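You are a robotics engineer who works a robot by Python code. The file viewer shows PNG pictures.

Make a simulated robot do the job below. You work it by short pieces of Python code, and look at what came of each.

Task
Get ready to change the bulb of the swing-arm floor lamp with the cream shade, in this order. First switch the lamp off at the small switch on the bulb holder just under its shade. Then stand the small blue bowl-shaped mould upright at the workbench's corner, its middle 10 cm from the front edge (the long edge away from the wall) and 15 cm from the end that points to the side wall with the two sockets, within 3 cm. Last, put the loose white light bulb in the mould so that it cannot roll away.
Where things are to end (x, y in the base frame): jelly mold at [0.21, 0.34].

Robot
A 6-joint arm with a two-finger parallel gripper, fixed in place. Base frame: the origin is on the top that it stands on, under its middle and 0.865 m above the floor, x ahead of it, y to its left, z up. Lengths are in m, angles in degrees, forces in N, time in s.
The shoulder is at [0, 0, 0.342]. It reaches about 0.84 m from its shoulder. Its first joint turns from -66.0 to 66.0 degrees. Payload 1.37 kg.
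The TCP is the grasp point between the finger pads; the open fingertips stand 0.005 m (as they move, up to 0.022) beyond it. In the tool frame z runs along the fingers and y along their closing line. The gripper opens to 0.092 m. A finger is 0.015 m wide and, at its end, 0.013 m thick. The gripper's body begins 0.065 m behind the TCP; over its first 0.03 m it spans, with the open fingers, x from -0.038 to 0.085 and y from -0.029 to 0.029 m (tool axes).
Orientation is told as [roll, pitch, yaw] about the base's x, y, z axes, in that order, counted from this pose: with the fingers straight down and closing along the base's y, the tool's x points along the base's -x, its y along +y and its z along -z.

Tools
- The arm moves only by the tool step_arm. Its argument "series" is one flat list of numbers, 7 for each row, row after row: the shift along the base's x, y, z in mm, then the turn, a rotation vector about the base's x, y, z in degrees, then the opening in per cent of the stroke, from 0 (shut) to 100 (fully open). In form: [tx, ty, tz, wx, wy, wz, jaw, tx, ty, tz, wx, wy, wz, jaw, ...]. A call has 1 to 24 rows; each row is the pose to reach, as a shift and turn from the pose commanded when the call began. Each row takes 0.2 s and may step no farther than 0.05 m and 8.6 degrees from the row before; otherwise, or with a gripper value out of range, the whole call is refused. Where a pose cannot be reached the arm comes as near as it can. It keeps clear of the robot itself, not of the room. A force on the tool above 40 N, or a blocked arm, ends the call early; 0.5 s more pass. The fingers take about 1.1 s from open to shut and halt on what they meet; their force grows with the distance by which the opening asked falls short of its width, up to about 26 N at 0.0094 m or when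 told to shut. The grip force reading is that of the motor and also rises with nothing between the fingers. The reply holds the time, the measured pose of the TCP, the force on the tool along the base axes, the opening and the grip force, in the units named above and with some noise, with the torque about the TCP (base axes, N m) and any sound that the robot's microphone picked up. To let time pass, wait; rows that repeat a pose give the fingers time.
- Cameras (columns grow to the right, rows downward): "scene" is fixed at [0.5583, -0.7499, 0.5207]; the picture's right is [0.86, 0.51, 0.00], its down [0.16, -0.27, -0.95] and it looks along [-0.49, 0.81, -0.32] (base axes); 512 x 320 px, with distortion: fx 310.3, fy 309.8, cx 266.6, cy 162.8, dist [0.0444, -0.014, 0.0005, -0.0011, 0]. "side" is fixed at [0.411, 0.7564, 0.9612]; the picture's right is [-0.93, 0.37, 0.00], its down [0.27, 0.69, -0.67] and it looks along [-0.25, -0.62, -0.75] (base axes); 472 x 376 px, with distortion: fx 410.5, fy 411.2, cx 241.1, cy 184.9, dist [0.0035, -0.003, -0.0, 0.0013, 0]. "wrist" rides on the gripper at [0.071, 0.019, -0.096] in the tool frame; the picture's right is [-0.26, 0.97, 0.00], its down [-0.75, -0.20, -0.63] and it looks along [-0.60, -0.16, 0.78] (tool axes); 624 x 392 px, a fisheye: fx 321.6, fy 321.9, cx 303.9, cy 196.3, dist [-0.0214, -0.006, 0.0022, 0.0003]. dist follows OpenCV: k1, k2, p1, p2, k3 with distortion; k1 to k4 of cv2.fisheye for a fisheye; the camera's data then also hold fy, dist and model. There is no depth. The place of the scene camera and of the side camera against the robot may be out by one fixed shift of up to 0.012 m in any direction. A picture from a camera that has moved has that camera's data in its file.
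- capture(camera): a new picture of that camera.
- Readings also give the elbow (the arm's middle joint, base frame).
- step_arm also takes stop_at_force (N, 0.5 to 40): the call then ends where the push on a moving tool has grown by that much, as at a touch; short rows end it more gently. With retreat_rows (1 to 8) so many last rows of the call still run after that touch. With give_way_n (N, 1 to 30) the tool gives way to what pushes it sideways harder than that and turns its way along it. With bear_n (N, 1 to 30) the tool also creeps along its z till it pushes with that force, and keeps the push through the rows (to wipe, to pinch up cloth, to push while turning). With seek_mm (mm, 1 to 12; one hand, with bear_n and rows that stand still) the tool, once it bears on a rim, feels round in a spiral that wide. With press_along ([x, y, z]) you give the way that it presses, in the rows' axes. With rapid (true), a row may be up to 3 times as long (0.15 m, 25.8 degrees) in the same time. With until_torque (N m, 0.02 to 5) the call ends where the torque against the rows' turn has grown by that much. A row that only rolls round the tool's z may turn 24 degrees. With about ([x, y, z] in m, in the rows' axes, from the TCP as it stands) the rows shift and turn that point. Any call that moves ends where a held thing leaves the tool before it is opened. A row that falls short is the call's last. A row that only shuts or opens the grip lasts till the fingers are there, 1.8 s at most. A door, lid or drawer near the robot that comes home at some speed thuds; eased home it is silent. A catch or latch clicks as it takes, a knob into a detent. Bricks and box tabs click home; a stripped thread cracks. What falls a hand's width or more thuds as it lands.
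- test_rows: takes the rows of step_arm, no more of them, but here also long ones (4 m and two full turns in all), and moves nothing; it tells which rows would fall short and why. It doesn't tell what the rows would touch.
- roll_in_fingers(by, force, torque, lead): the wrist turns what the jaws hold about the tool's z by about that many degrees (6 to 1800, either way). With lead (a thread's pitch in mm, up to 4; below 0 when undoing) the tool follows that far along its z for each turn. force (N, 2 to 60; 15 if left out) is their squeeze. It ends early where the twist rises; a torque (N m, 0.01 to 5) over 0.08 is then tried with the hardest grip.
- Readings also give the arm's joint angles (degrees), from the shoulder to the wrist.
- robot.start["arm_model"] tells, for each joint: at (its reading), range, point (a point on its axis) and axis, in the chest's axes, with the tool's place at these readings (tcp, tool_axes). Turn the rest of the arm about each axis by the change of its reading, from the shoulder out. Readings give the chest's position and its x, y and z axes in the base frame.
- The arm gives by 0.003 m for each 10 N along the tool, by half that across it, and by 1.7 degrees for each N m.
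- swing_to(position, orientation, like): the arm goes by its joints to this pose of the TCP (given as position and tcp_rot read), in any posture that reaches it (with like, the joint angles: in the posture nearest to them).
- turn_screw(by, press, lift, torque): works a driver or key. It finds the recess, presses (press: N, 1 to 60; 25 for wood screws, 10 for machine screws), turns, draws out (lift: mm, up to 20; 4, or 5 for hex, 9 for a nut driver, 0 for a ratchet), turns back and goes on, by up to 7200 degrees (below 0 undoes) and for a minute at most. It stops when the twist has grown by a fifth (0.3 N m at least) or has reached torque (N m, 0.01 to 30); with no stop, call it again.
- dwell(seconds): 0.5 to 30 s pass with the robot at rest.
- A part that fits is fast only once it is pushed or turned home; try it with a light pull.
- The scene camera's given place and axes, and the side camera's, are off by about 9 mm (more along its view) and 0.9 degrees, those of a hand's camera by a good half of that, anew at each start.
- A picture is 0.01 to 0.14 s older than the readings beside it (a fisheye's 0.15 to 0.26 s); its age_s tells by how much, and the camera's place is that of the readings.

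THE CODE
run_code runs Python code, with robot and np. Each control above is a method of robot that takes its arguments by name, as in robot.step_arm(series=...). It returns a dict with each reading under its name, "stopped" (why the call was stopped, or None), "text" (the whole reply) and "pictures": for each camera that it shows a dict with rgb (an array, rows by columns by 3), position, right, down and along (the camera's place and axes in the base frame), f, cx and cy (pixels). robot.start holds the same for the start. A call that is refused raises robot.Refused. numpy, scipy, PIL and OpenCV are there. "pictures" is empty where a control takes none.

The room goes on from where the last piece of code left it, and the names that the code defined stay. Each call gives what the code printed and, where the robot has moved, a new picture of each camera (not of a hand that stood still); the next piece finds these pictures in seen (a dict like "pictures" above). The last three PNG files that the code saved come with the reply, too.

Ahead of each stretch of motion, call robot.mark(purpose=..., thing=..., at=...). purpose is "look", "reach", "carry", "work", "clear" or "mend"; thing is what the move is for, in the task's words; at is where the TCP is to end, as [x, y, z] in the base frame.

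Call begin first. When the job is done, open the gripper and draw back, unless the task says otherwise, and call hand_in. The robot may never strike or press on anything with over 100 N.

Request:
begin()

```text
The code runs in /workdir/runs/start0.
time: 0.0
position: [0.2366, 0.2971, 0.5277]
tcp_rot: [-0.1, 0.0, -0.1]
ft_force: [0.0, -0.1, 0.0]
wrist_torque: [-0.03, -0.03, 0.02]
finger_gap: 0.092
finger_force: 0.1
joint angles: [-51.6, 11.2, 0.0, 77.9, 0.0, 90.9, 51.5]
elbow: [0.0628, 0.0792, 0.689]
chest position: [0.0, 0.0001, 0.3418]
chest axes: [[1.0, 0.0, 0.0], [0.0, 1.0, 0.0], [0.0, 0.0, 1.0]]
at 0 s; pictures: scene, wrist, side
```

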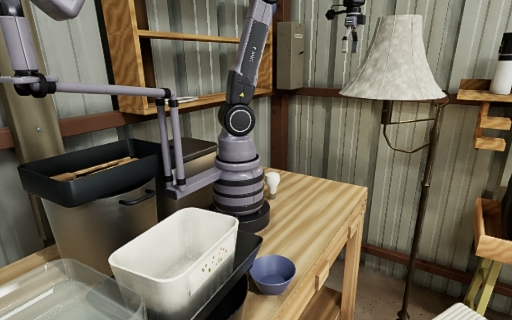

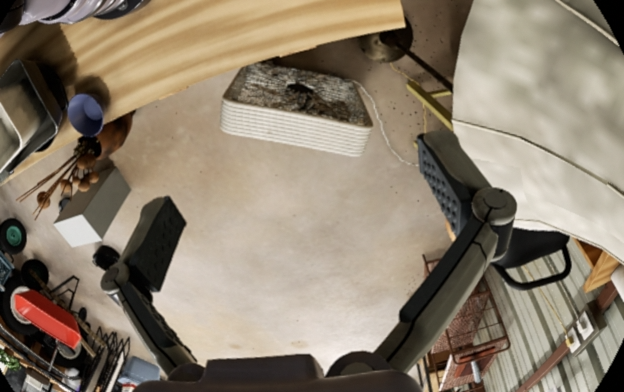

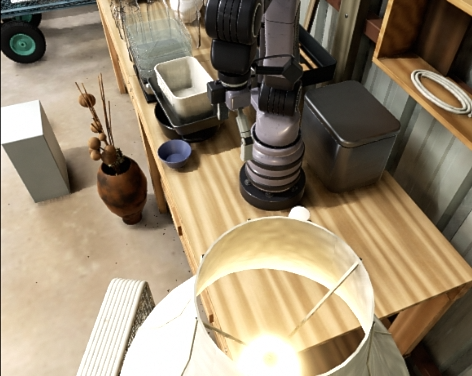

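```python
from PIL import Image
import cv2
S=robot.start
print(S.keys())
print(S['text'])
print(S['arm_model'])
for k,p in S['pictures'].items():
    print(k,{a:(b if a!='rgb' else b.shape) for a,b in p.items()})
    Image.fromarray(p['rgb']).resize((p['rgb'].shape[1]*3,p['rgb'].shape[0]*3),Image.LANCZOS).save(f'{k}0.png')
```

```text
dict_keys(['stopped', 'text', 'time', 'position', 'tcp_rot', 'ft_force', 'wrist_torque', 'finger_gap', 'finger_force', 'joint angles', 'elbow', 'chest position', 'chest axes', 'pictures', 'arm_model'])
time: 0.0
position: [0.2366, 0.2971, 0.5277]
tcp_rot: [-0.1, 0.0, -0.1]
ft_force: [0.0, -0.1, 0.0]
wrist_torque: [-0.03, -0.03, 0.02]
finger_gap: 0.092
finger_force: 0.1
joint angles: [-51.6, 11.2, 0.0, 77.9, 0.0, 90.9, 51.5]
elbow: [0.0628, 0.0792, 0.689]
chest position: [0.0, 0.0001, 0.3418]
chest axes: [[1.0, 0.0, 0.0], [0.0, 1.0, 0.0], [0.0, 0.0, 1.0]]
{'at': [-51.55, 11.17, 0.0, 77.9, 0.0, 90.93, 51.55], 'range': [[-64.0, 64.0], [-84.0, 118.0], [0.0, 0.0], [2.0, 147.0], [-164.0, 164.0], [-115.0, 115.0], [-172.0, 172.0]], 'point': [[0.0, 0.0, -0.122], [0.0, 0.0, 0.0], [0.013, 0.0163, 0.1055], [0.0618, 0.0778, 0.3457], [0.1175, 0.148, 0.3777], [0.2365, 0.2979, 0.3808], [0.2365, 0.2979, 0.3128]], 'axis': [[0.0, 0.0, -1.0], [-0.7832, 0.6218, 0.0], [0.0, 0.0, 0.0], [-0.7832, 0.6218, 0.0], [0.6217, 0.7831, 0.0163], [-0.7832, 0.6218, -0.0001], [0.0001, 0.0, -1.0]], 'slides': [False, False, False, False, False, False, False], 'tcp': [0.2365, 0.2979, 0.1868], 'tool_axes': [[-1.0, -0.0001, -0.0001], [-0.0001, 1.0, 0.0], [0.0001, 0.0, -1.0]]}
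scene {'position': array([ 0.5583, -0.7499,  0.5207]), 'right': array([0.8586, 0.5126, 0.    ]), 'down': array([ 0.1617, -0.2708, -0.949 ]), 'along': array([-0.4865,  0.8148, -0.3153]), 'f': 310.3, 'cx': 266.6, 'cy': 162.8, 'fy': 309.8, 'dist': array([ 0.0444, -0.014 ,  0.0005, -0.0011,  0.    ]), 'model': 'radial', 'age_s': 0.076, 'rgb': (320, 512, 3)}
wrist {'position': array([0.1641, 0.3178, 0.6257]), 'right': array([ 2.613e-01,  9.652e-01, -7.000e-04]), 'down': array([ 0.7532, -0.2035,  0.6255]), 'along': array([ 0.6036, -0.164 , -0.7802]), 'f': 321.6, 'cx': 303.9, 'cy': 196.3, 'fy': 321.9, 'dist': array([-0.0214, -0.006 ,  0.0022,  0.0003]), 'model': 'fisheye', 'age_s': 0.205, 'rgb': (392, 624, 3)}
side {'position': array([0.411 , 0.7564, 0.9612]), 'right': array([-0.9299,  0.3677,  0.    ]), 'down': array([ 0.2741,  0.6933, -0.6665]), 'along': array([-0.2451, -0.6198, -0.7455]), 'f': 410.5, 'cx': 241.1, 'cy': 184.9, 'fy': 411.2, 'dist': array([ 0.0035, -0.003 , -0.    ,  0.0013,  0.    ]), 'model': 'radial', 'age_s': 0.126, 'rgb': (376, 472, 3)}
at 0 s; pictures: scene0.png, wrist0.png, side0.png
```

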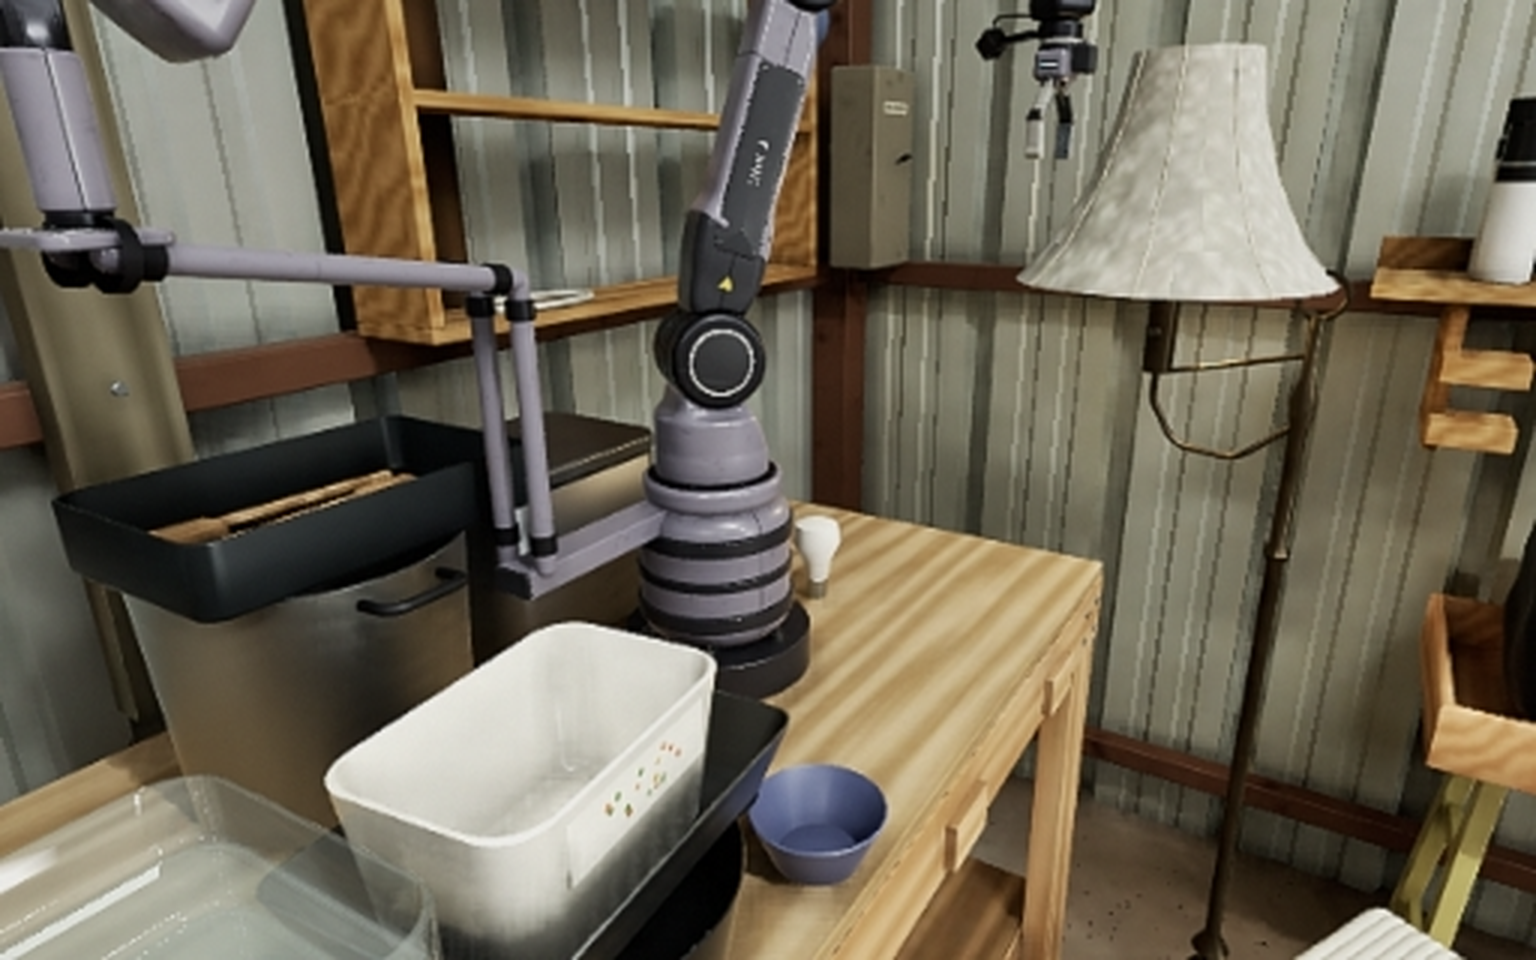

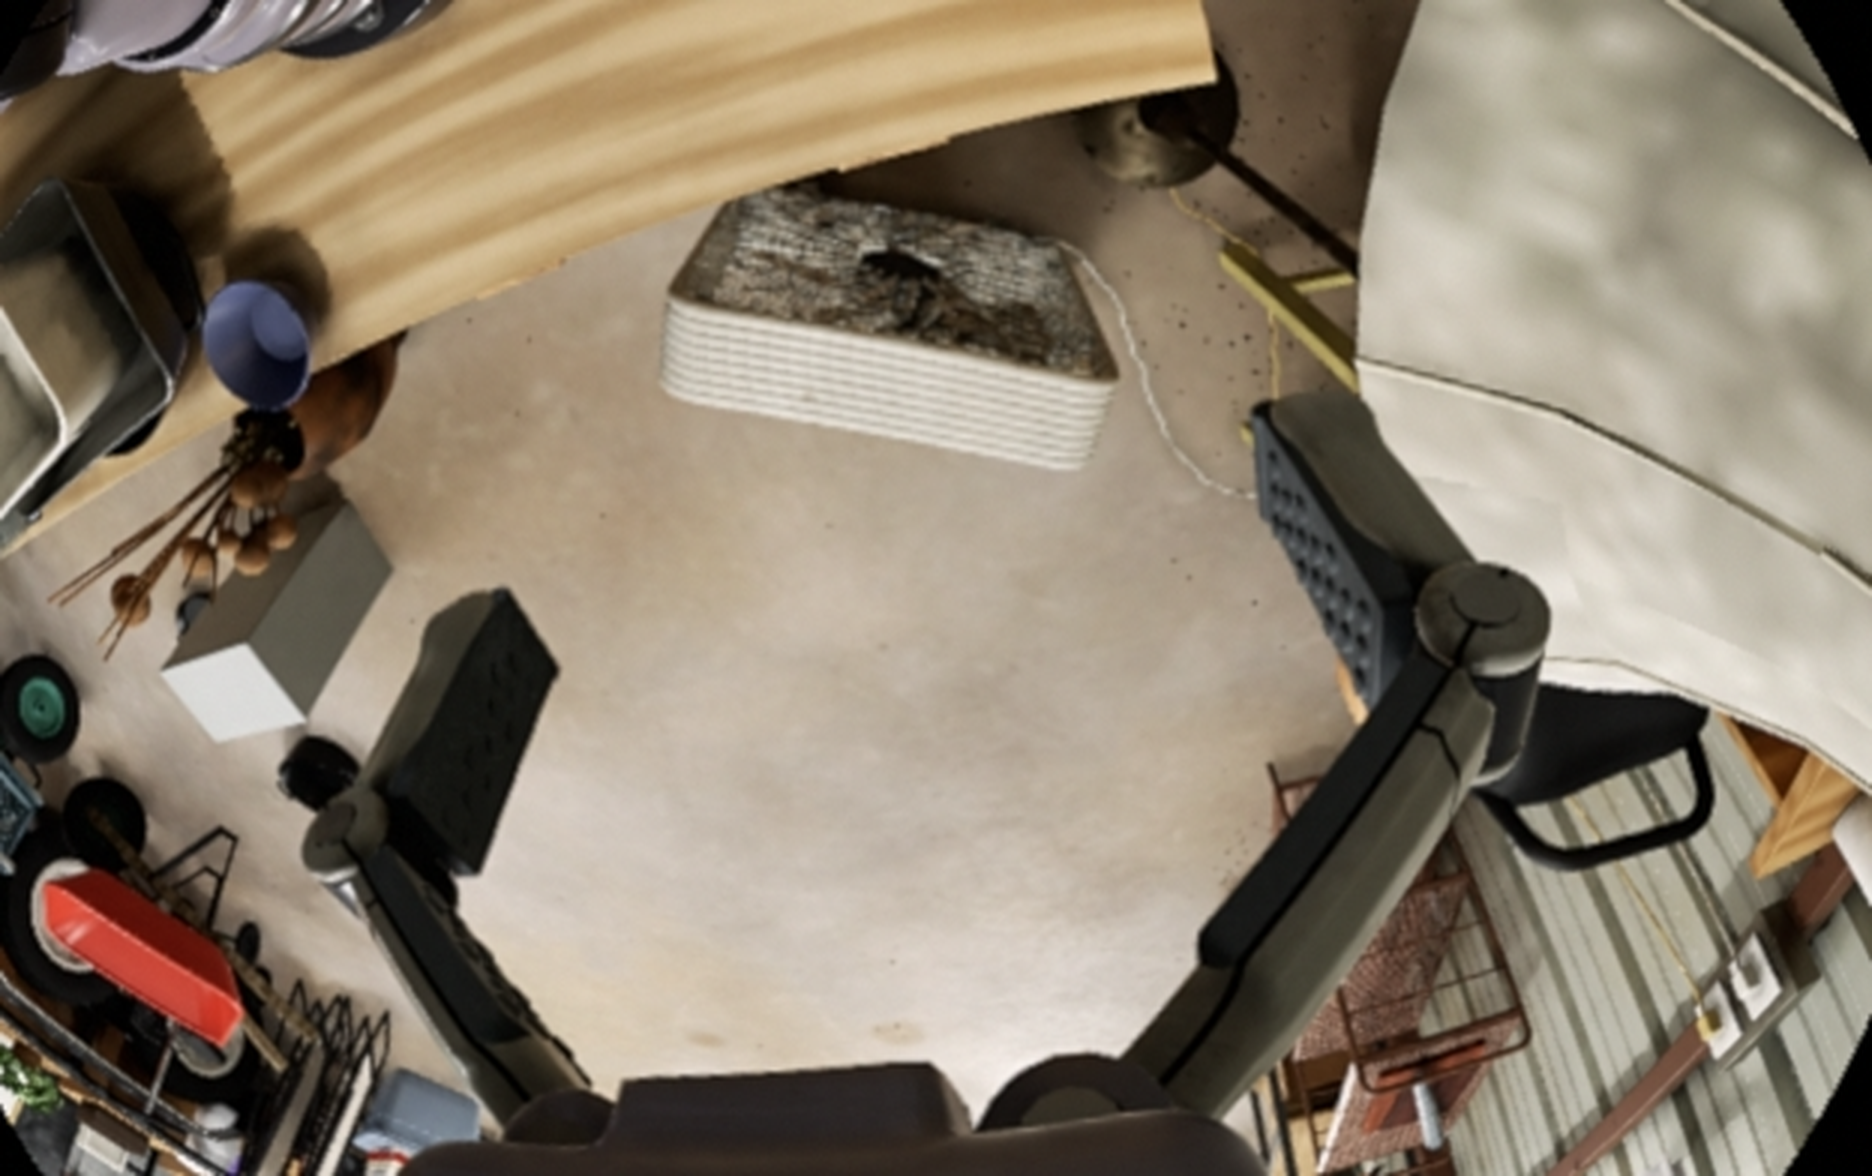

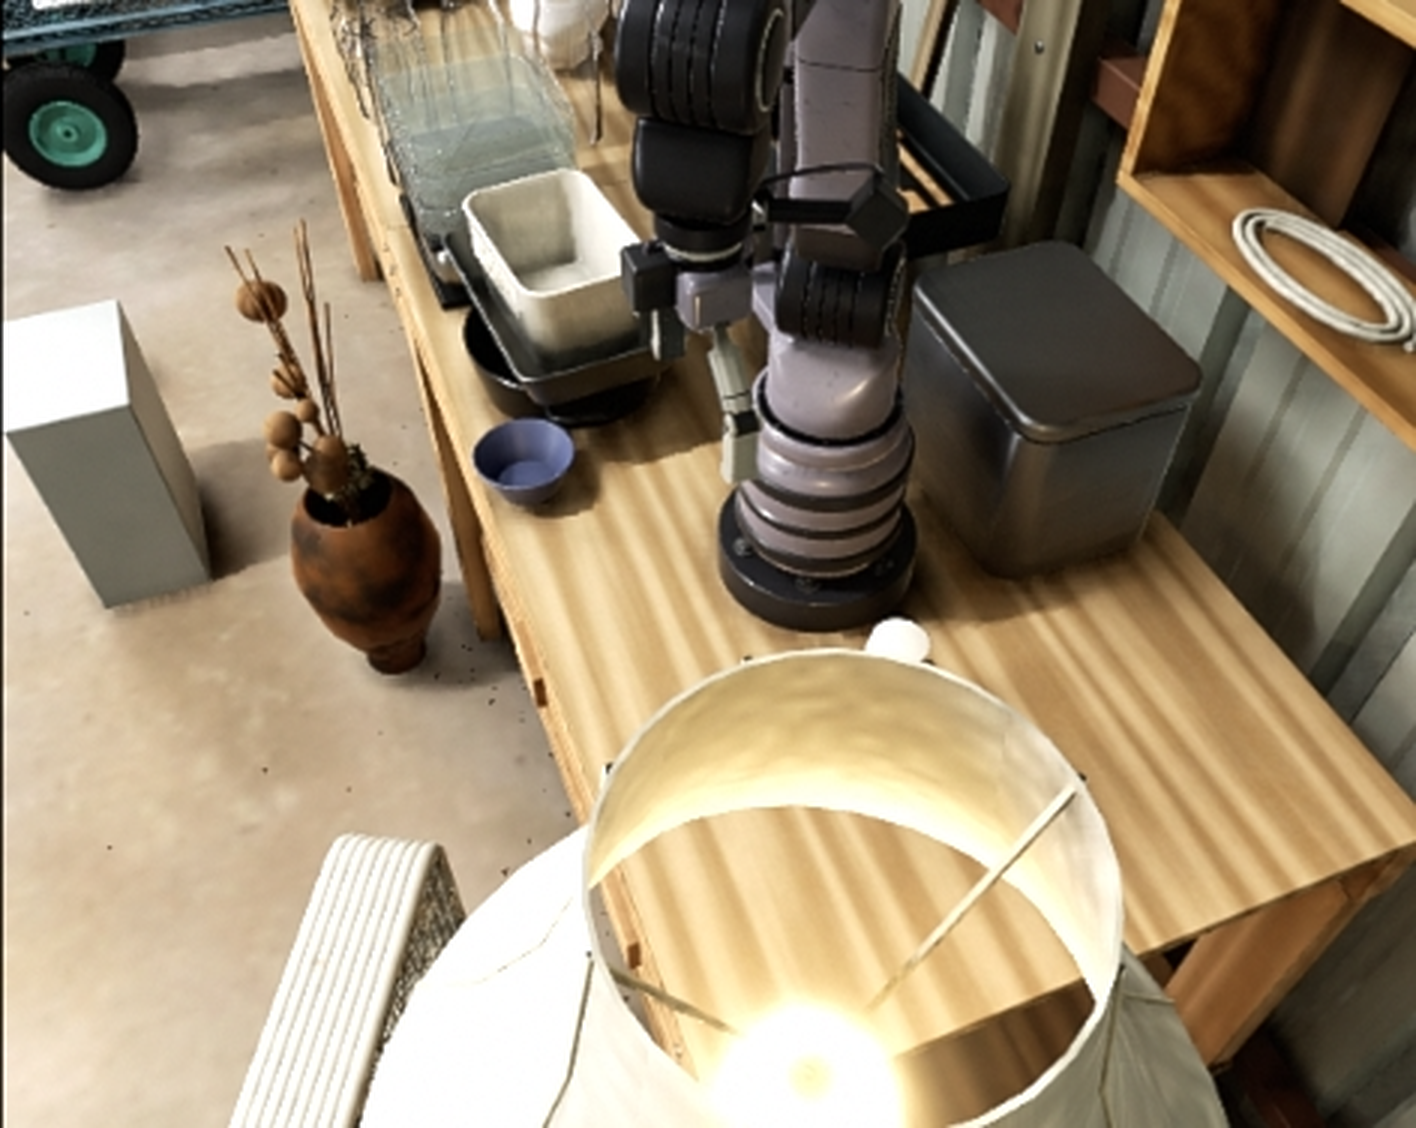

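```python
from scipy.spatial.transform import Rotation as Rot
def Kof(p): return np.array([[p['f'],0,p['cx']],[0,p.get('fy',p['f']),p['cy']],[0,0,1.]])
def Rof(p): return np.array([p['right'],p['down'],p['along']]).T
def ray(p,u,v):
    pt=np.array([[[u,v]]],float)
    if p['model']=='fisheye': n=cv2.fisheye.undistortPoints(pt,Kof(p),np.array(p['dist'],float))[0,0]
    else: n=cv2.undistortPoints(pt,Kof(p),np.array(p['dist'],float))[0,0]
    d=Rof(p)@np.array([n[0],n[1],1.]); return np.array(p['position']),d/np.linalg.norm(d)
def proj(p,X):
    X=np.atleast_2d(np.array(X,float)); c=(X-p['position'])@Rof(p)
    if p['model']=='fisheye':
        r=np.hypot(c[:,0],c[:,1]); th=np.arctan2(r,c[:,2]); k=p['dist']
        td=th*(1+k[0]*th**2+k[1]*th**4+k[2]*th**6+k[3]*th**8)
        return np.c_[p['f']*td*c[:,0]/r+p['cx'],p['fy']*td*c[:,1]/r+p['cy']]
    return cv2.projectPoints(c,np.zeros(3),np.zeros(3),Kof(p),np.array(p['dist'],float))[0][:,0]
def onz(p,u,v,z=0):
    o,d=ray(p,u,v); return o+d*(z-o[2])/d[2]
def tri(*obs):
    A=np.zeros((3,3));b=np.zeros(3);rs=[]
    for p,u,v in obs:
        o,d=ray(p,u,v);M=np.eye(3)-np.outer(d,d);A+=M;b+=M@o;rs.append((o,M))
    X=np.linalg.solve(A,b); return X,[float(np.linalg.norm(M@(X-o))) for o,M in rs]
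def crop(p,box,s,name,grid=10,gamma=1.0):
    from PIL import ImageDraw
    rgb=p['rgb'] if isinstance(p,dict) else p
    if gamma!=1: rgb=(255*(np.asarray(rgb,float)/255)**gamma)
    im=Image.fromarray(np.clip(rgb,0,255).astype(np.uint8)).crop(box); im=im.resize((im.width*s,im.height*s),Image.BICUBIC)
    d=ImageDraw.Draw(im)
    if grid:
        for x in range((box[0]//grid+1)*grid,box[2],grid):
            X=(x-box[0]+.5)*s; d.line([(X,0),(X,8)],fill=(255,0,0)); d.text((X+2,8),str(x),fill=(255,0,0))
        for y in range((box[1]//grid+1)*grid,box[3],grid):
            Y=(y-box[1]+.5)*s; d.line([(0,Y),(8,Y)],fill=(255,0,0)); d.text((10,Y-5),str(y),fill=(255,0,0))
    im.save(name); return im
def avg(cam,n=8):
    ps=[robot.capture(camera=cam)['pictures'][cam] for _ in range(n)]
    p=dict(ps[-1]); p['rgb']=np.mean([q['rgb'].astype(float) for q in ps],0); return p
np.set_printoptions(precision=4,suppress=True)
P0={c:avg(c) for c in ['scene','side','wrist']}
sc,sd,wr=P0['scene'],P0['side'],P0['wrist']
f=lambda a:(a+.5)/3-.5
print('corner',onz(sc,f(1102),f(563)),onz(wr,f(1217),f(80)),tri((sc,f(1102),f(563)),(wr,f(1217),f(80))))
print('edge side',onz(sd,f(1416),f(842)),onz(sd,f(1140),f(955)),onz(sd,f(590),f(790)),onz(sd,f(440),f(390)))
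print('edge wr',onz(wr,f(700),f(210)),onz(wr,f(400),f(330)),onz(wr,f(1203),f(0)))
print('bulb',tri((sc,f(817),f(537)),(sd,f(898),f(648))))
print('mould rim',tri((sc,f(817),f(808)),(sd,f(523),f(453)),(wr,f(255),f(345))))
crop(sc,(330,70,470,170),10,'a.png',gamma=0.7)
crop(sc,(245,160,305,210),16,'b.png')
crop(sd,(130,110,230,190),10,'c.png')
```

```text
corner [0.2954 0.5298 0.    ] [0.2915 0.4869 0.    ] (array([0.2964, 0.486 , 0.0147]), [0.008119829320582524, 0.008119829320582661])
edge side [-0.3392  0.4857  0.    ] [-0.0588  0.4844  0.    ] [0.3101 0.1742 0.    ] [ 0.3127 -0.4128  0.    ]
edge wr [0.2967 0.1339 0.    ] [ 0.2995 -0.1264  0.    ] [0.2359 0.4877 0.    ]
bulb (array([0.0212, 0.1933, 0.0958]), [0.0026207474483680663, 0.002620747448368007])
mould rim (array([ 0.2534, -0.2172,  0.0537]), [0.0016715798118664916, 0.00542731370568318, 0.006427356270489123])
at 0 s; pictures: a.png, b.png, c.png
```

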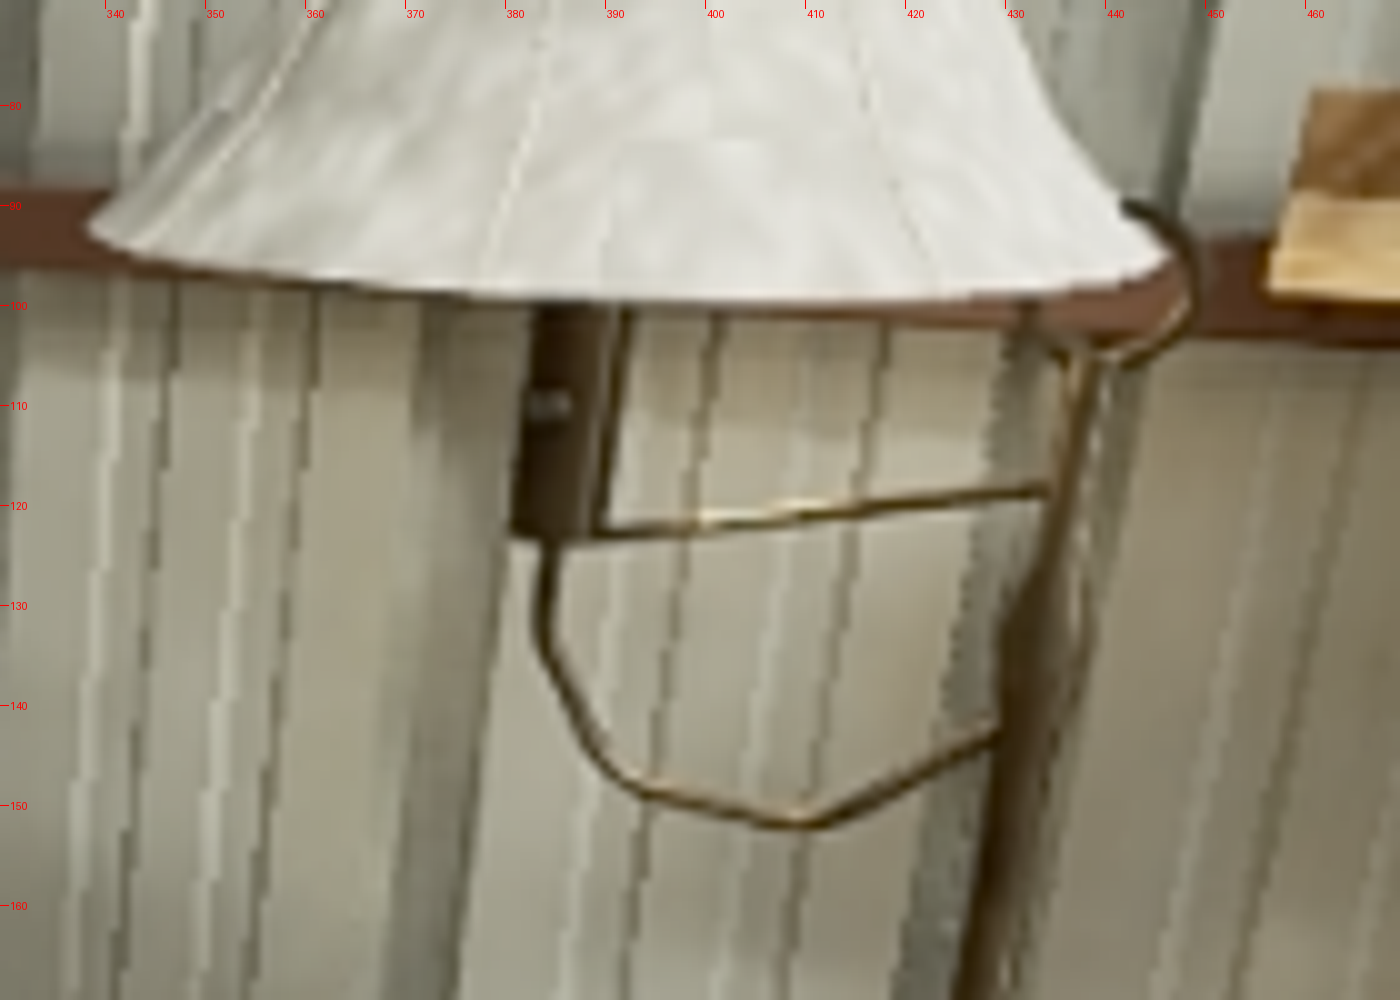

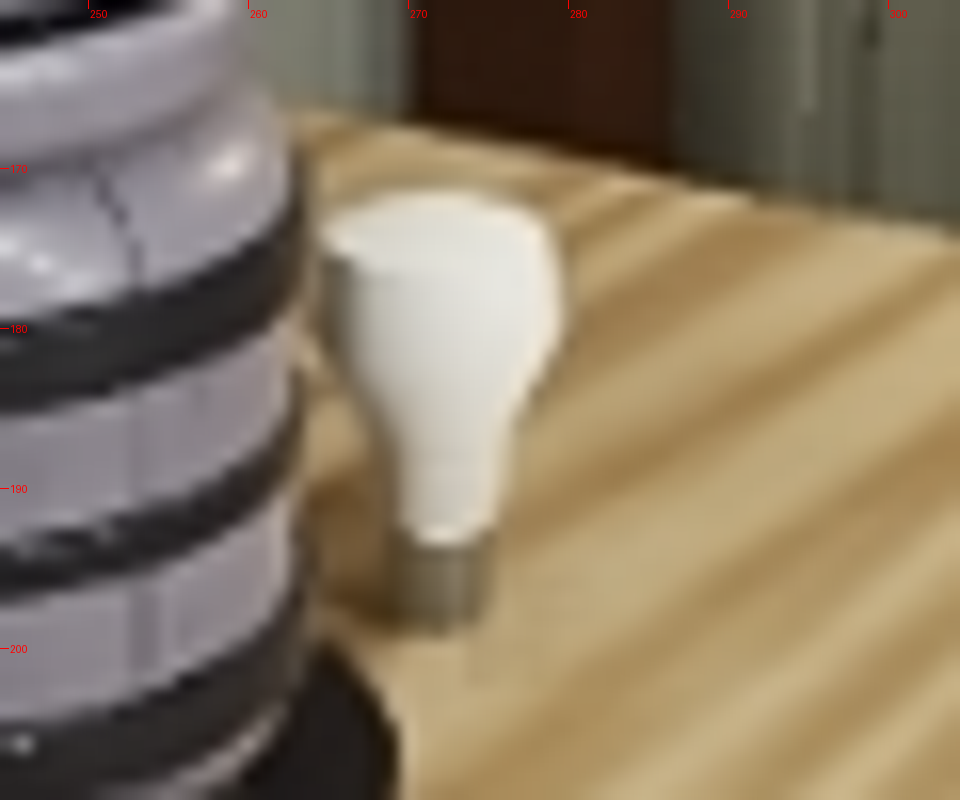

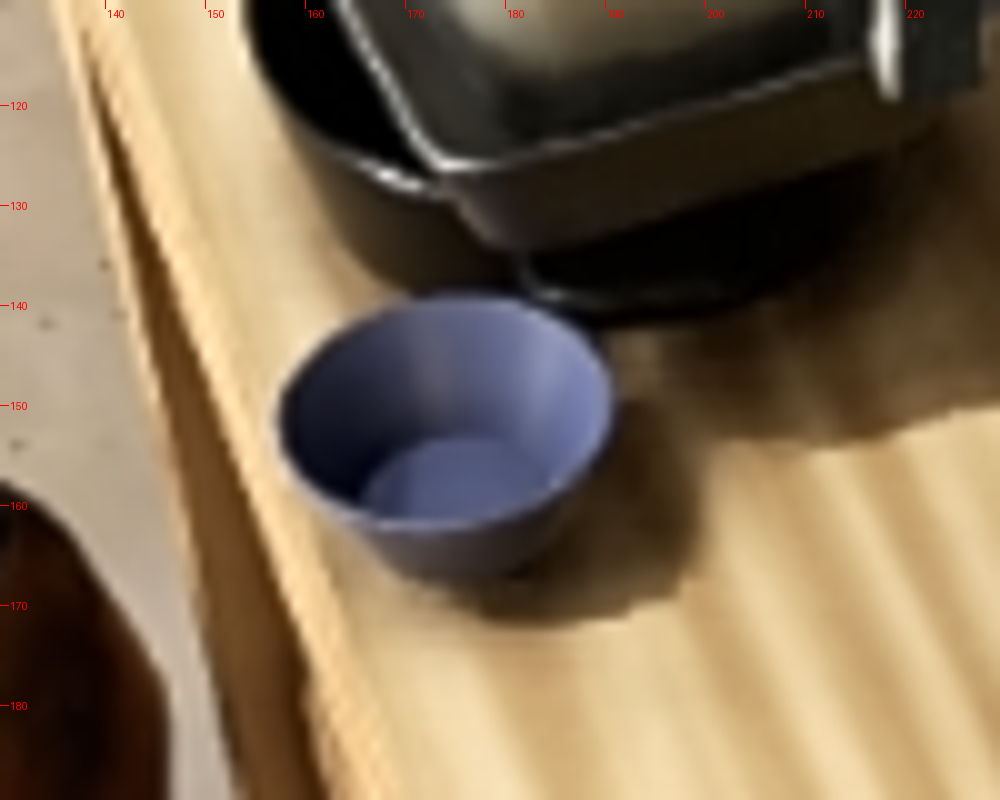

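```python
from scipy.optimize import least_squares
def circ(c,r,n=360):
    a=np.linspace(0,2*np.pi,n); return np.c_[c[0]+r*np.cos(a),c[1]+r*np.sin(a),np.full(n,c[2])]
def dcirc(p,c,r,pts):
    q=proj(p,circ(c,r,1440)); return [np.min(np.linalg.norm(q-np.array(t),axis=1)) for t in pts]
F=lambda L:[(f(a),f(b)) for a,b in L]
top_sd=F([(588,900),(609,775),(670,695),(750,660),(830,650),(930,665),(1010,705),(1080,780),(1120,900),(1115,970),(1080,1060),(1000,1120),(600,980),(660,1065)])
top_sc=F([(1137,52),(1200,43),(1265,46)])
bot_sc=[(338.3,92.3),(345,95),(360,97.5),(380,99.3),(400,99.7),(420,99.3),(440,98),(446.5,95.5)]
bot_sd=F([(595,885),(650,843),(720,815),(800,805),(900,825),(980,865),(1050,925),(1090,995),(585,828),(500,880),(420,980),(365,1100),(1130,950),(1190,1040),(1222,1120)])
bot_sd_in=bot_sd[:8]; bot_sd_out=bot_sd[8:]
bot_wr=F([(1418,0),(1385,110),(1360,260),(1358,360),(1545,660),(1615,662),(1720,715),(1860,790)])
r=least_squares(lambda x:np.r_[dcirc(sd,x[:3],x[3],top_sd),dcirc(sc,x[:3],x[3],top_sc),(proj(sc,circ(x[:3],x[3]))[:,0].min()-f(1137)),(proj(sc,circ(x[:3],x[3]))[:,0].max()-f(1265))],[.35,.6,.7,.09]);print('top',r.x,np.abs(r.fun).max())
r=least_squares(lambda x:np.r_[dcirc(sd,x[:3],x[3],bot_sd_out),dcirc(sc,x[:3],x[3],bot_sc),0.3*np.array(dcirc(wr,x[:3],x[3],bot_wr))],[.35,.6,.4,.2]);print('bot',r.x,r.fun)
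for y in (.5,.55,.58,.6,.62):
    for nm,(u,v) in dict(sw=(384,110),hb=(384.5,123.5),l=(381.3,110),r=(391.5,110)).items():
        o,d=ray(sc,u,v);print(y,nm,o+d*(y-o[1])/d[1])
print('pole',tri((sc,f(1210),f(945)),(wr,f(1165),f(115))), onz(wr,f(1160),f(110),-.84))
crop(sc,(320,0,380,60),14,'a.png')
crop(sd,(195,70,285,215),7,'b.png')
crop(sc,(240,245,305,305),14,'c.png')
```

```text
top [0.3242 0.6253 0.6696 0.0697] 2.346958952305145
bot [0.3218 0.6123 0.3829 0.194 ] [ 2.7495  0.3041  0.9274  0.2951  1.285   0.7905  1.0892  1.7902  1.3711
  1.0945  0.8035  1.0585  1.3039  0.8313  3.1933  5.0909  3.6098  1.9945
  0.8772  5.0778  5.2731  2.7857 16.1461]
0.5 sw [0.3318 0.5    0.3374]
0.5 hb [0.3397 0.5    0.2863]
0.5 l [0.3221 0.5    0.3367]
0.5 r [0.3584 0.5    0.3394]
0.55 sw [0.3228 0.55   0.3301]
0.55 hb [0.3309 0.55   0.2769]
0.55 l [0.3127 0.55   0.3294]
0.55 r [0.3504 0.55   0.3322]
0.58 sw [0.3173 0.58   0.3257]
0.58 hb [0.3257 0.58   0.2713]
0.58 l [0.307  0.58   0.3249]
0.58 r [0.3456 0.58   0.3278]
0.6 sw [0.3137 0.6    0.3228]
0.6 hb [0.3222 0.6    0.2676]
0.6 l [0.3032 0.6    0.322 ]
0.6 r [0.3424 0.6    0.3249]
0.62 sw [0.3101 0.62   0.3198]
0.62 hb [0.3187 0.62   0.2638]
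0.62 l [0.2994 0.62   0.3191]
0.62 r [0.3392 0.62   0.322 ]
pole (array([ 0.4814,  0.5864, -0.6316]), [0.024595779393112818, 0.02459577939311288]) [ 0.4964  0.6153 -0.84  ]
at 0 s; pictures: a.png, b.png, c.png
```

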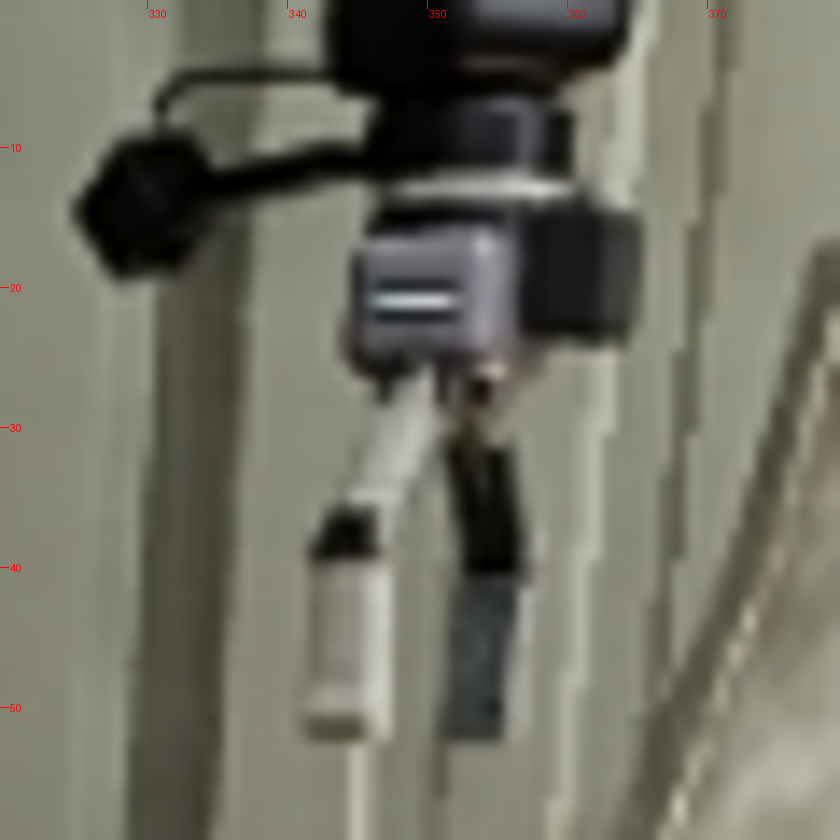

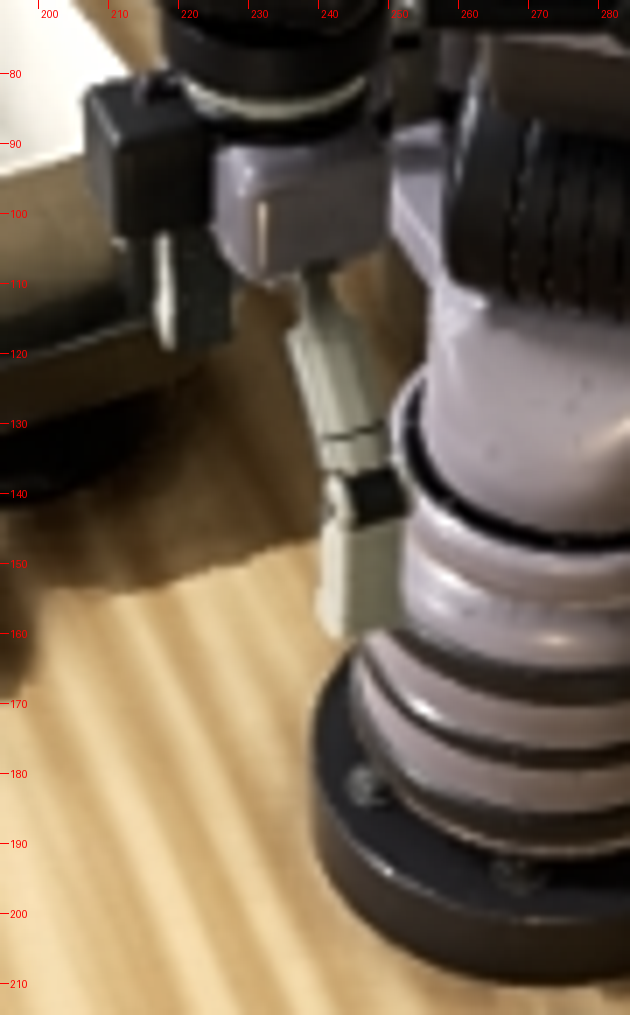

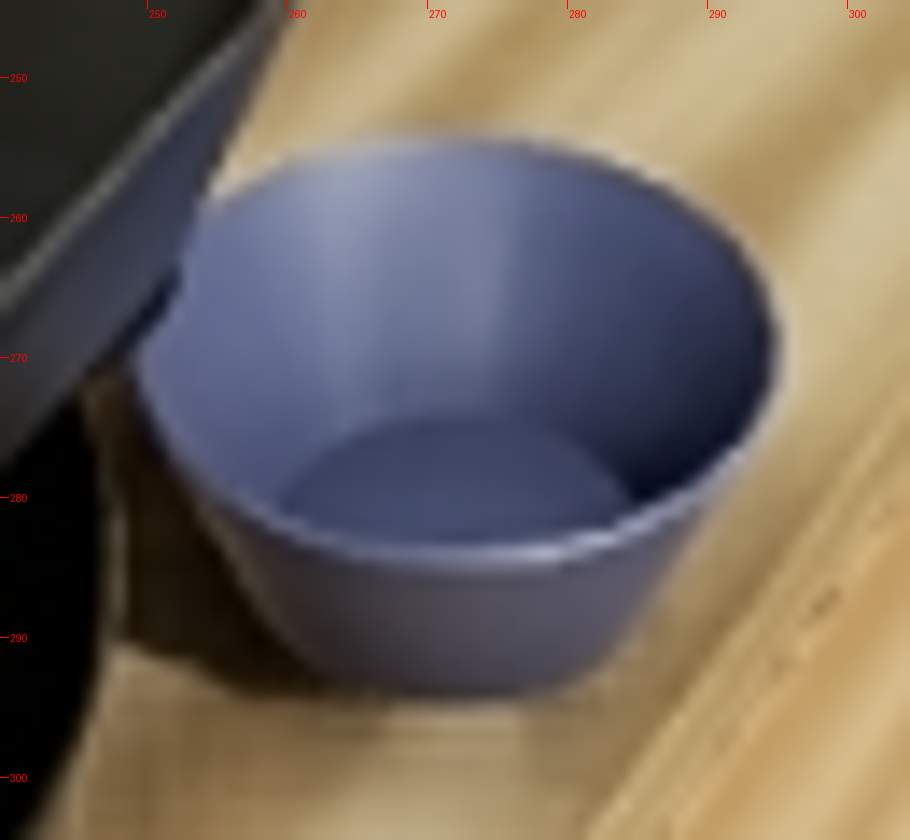

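```python
AM=S['arm_model']; CH=np.array(S['chest position'])
R0=np.diag([-1.,1,-1])
def rpy2R(r): return Rot.from_euler('xyz',r,degrees=True).as_matrix()@R0
def R2rpy(R): return Rot.from_matrix(R@R0.T).as_euler('xyz',degrees=True)
JI=[0,1,3,4,5,6]
def fk(q):
    R=np.eye(3);t=np.zeros(3);pts=[];axs=[]
    for i in JI:
        a=np.array(AM['axis'][i]);a/=np.linalg.norm(a);p=np.array(AM['point'][i])
        pts.append(R@p+t+CH);axs.append(R@a)
        Ri=Rot.from_rotvec(a*np.radians(q[i]-AM['at'][i])).as_matrix()
        t=R@(p-Ri@p)+t;R=R@Ri
    return R@np.array(AM['tcp'])+t+CH,R@np.array(AM['tool_axes']).T,np.array(pts),np.array(axs)
LO=np.array([AM['range'][i][0] for i in JI]);HI=np.array([AM['range'][i][1] for i in JI])
def ik(P,R,q0):
    def full(x): q=np.zeros(7);q[JI]=x;return q
    def res(x):
        p,r,_,_=fk(full(x));return np.r_[(p-P)*1000,Rot.from_matrix(r@R.T).as_rotvec()*200]
    s=least_squares(res,np.clip(np.array(q0)[JI],LO+.01,HI-.01),bounds=(LO,HI));return full(s.x),np.linalg.norm(s.fun)
def toolR(az,el,roll=0):
    # tool z at azimuth az, elevation el; camera (tool x) on the lower/base side
    a,e=np.radians([az,el]);z=np.array([np.cos(e)*np.cos(a),np.cos(e)*np.sin(a),np.sin(e)]);y=np.array([-np.sin(a),np.cos(a),0]);x=np.cross(y,z)
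    return np.c_[x,y,z]@Rot.from_euler('z',roll,degrees=True).as_matrix()
def spheres(q):
    P,R,pts,axs=fk(q);L=[]
    for a,b,r,n in [(pts[1],pts[2],.06,'upper'),(pts[2],pts[3],.06,'elbow'),(pts[3],pts[4],.055,'fore'),(pts[4],pts[5],.045,'wrist')]:
        for s in np.linspace(0,1,8):L.append((a+(b-a)*s,r,n))
    for c,r,n in [((0,0,-.1),.04,'body'),((0,0,-.08),.04,'body'),((-.035,0,-.09),.025,'box'),((.078,.02,-.105),.028,'cam'),((0,.045,-.03),.015,'f'),((0,-.045,-.03),.015,'f'),((0,.05,0),.012,'f'),((0,-.05,0),.012,'f')]:
        L.append((P+R@np.array(c),r,n))
    return L
LC=np.array([.322,.615])
shade=np.vstack([circ([*LC,z],r,120) for z,r in [(.38,.198),(.41,.175),(.44,.15),(.48,.125),(.53,.1),(.6,.08),(.67,.072)]])
def clear(q,cloud):
    return min((np.linalg.norm(cloud-c,axis=1).min()-r,n) for c,r,n in spheres(q))
q0=np.array(S['joint angles']);Pc=np.array(S['position']);Rc=rpy2R(S['tcp_rot'])
print(clear(q0,shade))
for s in (-1,1):
    X=Pc+Rc@np.array([0,s*.0525,.005]);print(s,proj(sc,X),proj(sd,X),proj(wr,Pc+Rc@np.array([[.0075,s*.046,.005],[-.0075,s*.046,.005]])[0])*3,proj(wr,Pc+Rc@np.array([-.0075,s*.046,.005]))*3)
SW=np.array([.316,.593,.322])
for el in (0,10,20):
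  for back in (.2,.12,.02):
    R=toolR(77,el);P=SW-R[:,2]*back;q,e=ik(P,R,[-50,20,0,100,60,-60,-60]);print(el,back,P,q.round(0),round(e,2),clear(q,shade))
```

```text
(np.float64(0.14532332858775024), 'f')
-1 [[341.9986  58.5037]] [[225.6154 118.7643]] [[576.6975 575.3977]] [[621.39   651.7527]]
1 [[351.9315  58.563 ]] [[249.3583 160.1025]] [[1240.1752  425.6419]] [[1247.2459  520.0617]]
0 0.2 [0.271  0.3981 0.322 ] [-43.  39.   0. 135. -35. -85.   3.] 0.0 (np.float64(0.05336409564167113), 'f')
0 0.12 [0.289  0.4761 0.322 ] [-49.  43.   0. 120. -29. -75.   8.] 0.0 (np.float64(0.01672568575252787), 'box')
0 0.02 [0.3115 0.5735 0.322 ] [-55.  50.   0.  98. -25. -61.  13.] 0.0 (np.float64(0.0078040536502342675), 'fore')
10 0.2 [0.2717 0.4011 0.2873] [ -43.   52.    0.  132.  -34. -103.   -2.] 0.0 (np.float64(0.0846358801741342), 'f')
10 0.12 [0.2894 0.4779 0.3012] [-50.  52.   0. 118. -27. -91.   5.] 0.0 (np.float64(0.04585894336283856), 'box')
10 0.02 [0.3116 0.5738 0.3185] [-55.  56.   0.  97. -22. -74.  10.] 0.0 (np.float64(0.020124301762094864), 'fore')
20 0.2 [0.2737 0.4099 0.2536] [ -45.   64.    0.  123.  -34. -115.   -4.] 3.82 (np.float64(0.11484155678485895), 'f')
20 0.12 [0.2906 0.4831 0.281 ] [ -51.   61.    0.  112.  -25. -103.    3.] 0.0 (np.float64(0.07776494260990188), 'box')
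20 0.02 [0.3118 0.5747 0.3152] [-56.  61.   0.  93. -20. -85.   9.] 0.0 (np.float64(0.02393014027841784), 'fore')
at 0 s; pictures: none, as the robot has not moved
```

```python
def adj(p,x):
    q=dict(p);R=Rof(p)@Rot.from_rotvec(x[3:6]).as_matrix();q['position']=p['position']+Rof(p)@x[:3];q['right'],q['down'],q['along']=R.T;return q
def dline(p,A,B,pts):
    out=[]
    for u,v in pts:
        o,d=ray(p,u,v);n=np.cross(np.array(A)-o,np.array(B)-o);n/=np.linalg.norm(n);out.append(n@d*p['f'])
    return out
def dc(p,c,r,pts):
    q=proj(p,circ(c,r,361));out=[]
    for t in pts:
        i=np.argmin(np.linalg.norm((q[:-1]+q[1:])/2-t,axis=1));e=q[i+1]-q[i];e/=np.linalg.norm(e);w=np.array(t)-q[i];out.append(e[0]*w[1]-e[1]*w[0])
    return np.array(out)
m_sc=[(249.3,270),(254.5,259.3),(262,255.3),(272,254),(282,255.5),(291,260.5),(295.2,269),(291,279),(283,283.7),(273,285),(262,283.7),(253,278.3)]
m_sd=[(157.2,151.5),(161,143.8),(168,139.8),(176,138.5),(184,140.5),(190.8,149),(187,157.5),(180,161.5),(172,162.6),(163,160.5)]
base_sd=[(239,191),(243,199.5),(252,206),(263,209.5),(275,210.5)]+F([(880,618),(910,590)])
def res(x):
    a,b,w=adj(sc,x[:6]),adj(sd,x[6:12]),adj(wr,x[12:18]);ex,ey=x[18:20];m=x[20:24];rb=x[24];tp=x[25:29];bz,br=x[29:31];bl=x[31:34]
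    pri=np.r_[x[:3]/.007,x[3:6]/.012,x[6:9]/.007,x[9:12]/.012,x[12:15]/.004,x[15:18]/.007,(ex-.31)/.003,(ey-.49)/.003]
    t=[Pc+Rc@np.array([0,s*.0525,.005]) for s in (-1,1)]
    r=[pri,(proj(a,t)-[[343.8,52],[353.3,52.3]]).ravel(),(proj(b,t)-[[223,117.5],[247,159]]).ravel()/1.5,
       (proj(a,[ex,ey,0])-[f(1102),f(563)]).ravel(),(proj(w,[ex,ey,0])-[f(1217),f(80)]).ravel(),
       dline(b,[0,ey,0],[1,ey,0],F([(1416,842),(1140,955)])),dline(w,[ex,0,0],[ex,1,0],F([(700,210),(400,330),(60,520)])),
       dc(a,m[:3],m[3],m_sc),dc(b,m[:3],m[3],m_sd),dc(w,m[:3],m[3],F([(203,335),(245,281),(311,355),(270,410)])),dc(b,[0,0,0],rb,base_sd),dc(a,[0,0,0],rb,F([(808,665),(785,688),(750,700)])),
       dc(b,tp[:3],tp[3],top_sd)/2,dc(a,tp[:3],tp[3],top_sc[1:2]),[(proj(a,circ(tp[:3],tp[3]))[:,0].min()-f(1137)),(proj(a,circ(tp[:3],tp[3]))[:,0].max()-f(1265))],
       dc(b,[*tp[:2],bz],br,bot_sd_out)/3,dc(a,[*tp[:2],bz],br,bot_sc)/1.5,dc(w,[*tp[:2],bz],br,bot_wr[:4])/5,
       (proj(a,bl)-[272.2,178]).ravel(),(proj(b,bl)-[f(898),f(648)]).ravel(),(proj(a,[*bl[:2],0])-[272,198]).ravel()]
    return np.concatenate(r)
x0=np.r_[np.zeros(18),.31,.49,.253,-.217,.05,.055,.1,.324,.62,.66,.07,.37,.195,.02,.19,.08]
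s=least_squares(res,x0,loss='soft_l1',x_scale=.01);X=s.x
print(X[:18].reshape(3,6));print('edge',X[18:20],'mould',X[20:24],'rb',X[24],'top',X[25:29],'bot',X[29:31],'bulb',X[31:34]);print(s.fun.round(1))
scA,sdA=adj(sc,X[:6]),adj(sd,X[6:12])
for y in (.57,.59,.61):
    for nm,(u,v) in dict(sw=(384.2,110),hb=(384.5,123.5),l=(381.3,110),r=(391.5,110),low=(393,148.5)).items():
        o,d=ray(scA,u,v);print(y,nm,o+d*(y-o[1])/d[1])
```

```text
[[-0.0015  0.0041  0.0049 -0.0108 -0.0018  0.0006]
 [-0.      0.0007 -0.0021 -0.0025  0.0064 -0.0062]
 [ 0.0011  0.0006  0.0069 -0.0029  0.0024  0.0153]]
edge [0.3021 0.4906] mould [ 0.252  -0.2174  0.0425  0.0551] rb 0.1037537393834989 top [0.3174 0.6205 0.6521 0.0741] bot [0.3687 0.2003] bulb [0.014  0.1929 0.0827]
[-0.2  0.6  0.7 -0.9 -0.1  0.  -0.   0.1 -0.3 -0.2  0.5 -0.5  0.3  0.2
  1.7 -0.4  0.3  2.2 -2.6  0.2 -0.1  0.7  0.4  0.6  0.3 -0.1 -0.1 -0.2
  0.6 -0.9 -0.2  0.4 -0.2  0.  -0.  -0.2  0.1 -0.7 -0.1  0.3  0.2  0.2
  0.1 -0.4  0.1  0.4  0.1  0.3 -0.1 -0.6 -0.1  0.2  0.4  0.1 -0.   0.3
  0.4  0.2 -0.   0.  -0.1 -0.3  0.3  0.5  1.3  0.5 -0.3 -0.6 -0.5  0.2
 -0.5 -0.2 -0.4 -1.2 -0.3  0.9  0.2 -0.1  0.1  0.3 -0.  -0.4 -0.4  0.9
  0.1  0.2  0.1  0.3 -0.3  0.1 -0.1  0.6  0.1 -0.  -0.1 -0.2 -0.6  0.2
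 -0.1  0.1  0.2  0.  -0.2 -0.   0.4  0.3 -0.  -0.2 -0.3 -0.4 -0.4 -0.5
  0.3 -0.3 -0.4]
0.57 sw [0.3158 0.57   0.3077]
0.57 hb [0.3235 0.57   0.2536]
0.57 l [0.3048 0.57   0.3069]
0.57 r [0.3431 0.57   0.3099]
0.57 low [0.3683 0.57   0.1545]
0.59 sw [0.3122 0.59   0.3046]
0.59 hb [0.3199 0.59   0.2497]
0.59 l [0.301  0.59   0.3037]
0.59 r [0.3399 0.59   0.3068]
0.59 low [0.3655 0.59   0.149 ]
0.61 sw [0.3085 0.61   0.3014]
0.61 hb [0.3164 0.61   0.2457]
0.61 l [0.2972 0.61   0.3005]
0.61 r [0.3366 0.61   0.3037]
0.61 low [0.3626 0.61   0.1436]
at 0 s; pictures: none, as the robot has not moved
```

```python
LC=np.array([.317,.620]);SW=np.array([.311,.598,.303])
shade=np.vstack([circ([*LC,z],r,120) for z,r in [(.367,.202),(.395,.178),(.425,.152),(.465,.127),(.515,.104),(.585,.085),(.655,.076)]])
cmd={'P':Pc.copy(),'R':rpy2R([0,0,0]),'j':100.,'q':q0.copy()}
def rows_of(poses):
    out=[]
    for P,R,j in poses:
        out+=list((np.array(P)-cmd['P'])*1000)+list(Rot.from_matrix(R@cmd['R'].T).as_rotvec(degrees=True))+[float(np.clip(j,0,100))]
    return [float(v) for v in out]
def steps(poses):
    pr=(cmd['P'],cmd['R']);a=[];b=[]
    for P,R,j in poses:
        a.append(np.linalg.norm(P-pr[0]));b.append(np.degrees(Rot.from_matrix(R@pr[1].T).magnitude()));pr=(P,R)
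    return round(max(a),4),round(max(b),2)
def go(poses,**kw):
    r=robot.step_arm(series=rows_of(poses),**kw)
    if r['stopped']: cmd.update(P=np.array(r['position']),R=rpy2R(r['tcp_rot']),j=poses[-1][2])
    else: cmd.update(P=np.array(poses[-1][0]),R=poses[-1][1],j=poses[-1][2])
    cmd['q']=np.array(r['joint angles']);print(r['text']);print('cmd',cmd['P'],R2rpy(cmd['R']));return r
def ease(n,a=.25):
    t=np.linspace(0,1,n*50+1);v=np.minimum(1,np.minimum(t,1-t)/a);v=.5-.5*np.cos(np.pi*v)+.08;s=np.cumsum(v);s=(s-s[0])/(s[-1]-s[0]);return s[50::50]
R1=toolR(76,10);P1=SW-R1[:,2]*.12
q1,e=ik(P1,R1,[-50,50,0,120,-30,-90,5]);print(P1,q1,e)
poses=[]
for s_ in ease(22,.2):
    q=q0+(q1-q0)*s_;P,R,_,_=fk(q);poses.append((P,R,100-55*s_));print(P,q.round(0),clear(q,shade))
print(steps(poses));print(robot.test_rows(series=rows_of(poses))['text'])
```

```text
[0.2824 0.4833 0.2822] [-51.5828  54.879    0.     117.1174 -24.0409 -92.696    3.3071] 3.928653300974849e-11
[0.2393 0.3013 0.5254] [-52.  11.   0.  78.  -0.  90.  51.] (np.float64(0.1507244800508818), 'f')
[0.2477 0.3095 0.5168] [-52.  12.   0.  79.  -1.  86.  50.] (np.float64(0.1382553596533365), 'f')
[0.2637 0.3252 0.5002] [-52.  14.   0.  80.  -1.  80.  49.] (np.float64(0.11452047950389778), 'f')
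[0.2852 0.3464 0.4776] [-52.  16.   0.  82.  -3.  71.  46.] (np.float64(0.08306496819652613), 'f')
[0.307  0.3685 0.4539] [-52.  18.   0.  84.  -4.  60.  44.] (np.float64(0.051367505037388475), 'f')
[0.3263 0.3895 0.4315] [-52.  21.   0.  87.  -5.  50.  41.] (np.float64(0.02278688131831454), 'f')
[0.3427 0.4091 0.4106] [-52.  23.   0.  89.  -7.  40.  38.] (np.float64(0.0019861586611174577), 'f')
[0.3559 0.4275 0.3912] [-52.  26.   0.  91.  -8.  30.  35.] (np.float64(-0.0021456418818607305), 'f')
[0.3657 0.4446 0.3732] [-52.  28.   0.  93.  -9.  19.  33.] (np.float64(0.003780362442219333), 'f')
[0.372  0.4601 0.3568] [-52.  31.   0.  95. -11.   9.  30.] (np.float64(-0.00859276888477331), 'body')
[0.3748 0.474  0.3418] [-52.  33.   0.  98. -12.  -1.  27.] (np.float64(-0.022324334828969988), 'body')
[0.374  0.486  0.3284] [-52.  35.   0. 100. -13. -11.  25.] (np.float64(-0.025399547478233177), 'body')
[0.3699 0.4958 0.3166] [-52.  38.   0. 102. -15. -21.  22.] (np.float64(-0.03540712779202663), 'body')
[0.3628 0.5031 0.3064] [-52.  40.   0. 104. -16. -32.  19.] (np.float64(-0.025659498093577177), 'wrist')
[0.353  0.5077 0.2979] [-52.  43.   0. 106. -17. -42.  17.] (np.float64(-0.00978569986578083), 'wrist')
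[0.3409 0.5094 0.2913] [-52.  45.   0. 108. -19. -52.  14.] (np.float64(0.002574746431869366), 'box')
[0.3272 0.5078 0.2864] [-52.  48.   0. 111. -20. -62.  11.] (np.float64(0.011301290621301224), 'box')
[0.3124 0.5029 0.2833] [-52.  50.   0. 113. -21. -73.   9.] (np.float64(0.021834469119421246), 'box')
[0.2986 0.4956 0.282 ] [-52.  52.   0. 115. -23. -82.   6.] (np.float64(0.03336710395713058), 'box')
[0.2889 0.4888 0.2819] [-52.  54.   0. 116. -23. -88.   4.] (np.float64(0.04232275895283701), 'box')
[0.2841 0.4848 0.2821] [-52.  55.   0. 117. -24. -92.   4.] (np.float64(0.04739536050283486), 'box')
[0.2824 0.4833 0.2822] [-52.  55.   0. 117. -24. -93.   3.] (np.float64(0.04925384958539689), 'box')
(np.float64(0.0391), np.float64(7.08))
every row is in reach
at 0 s; pictures: scene, wrist, side
```

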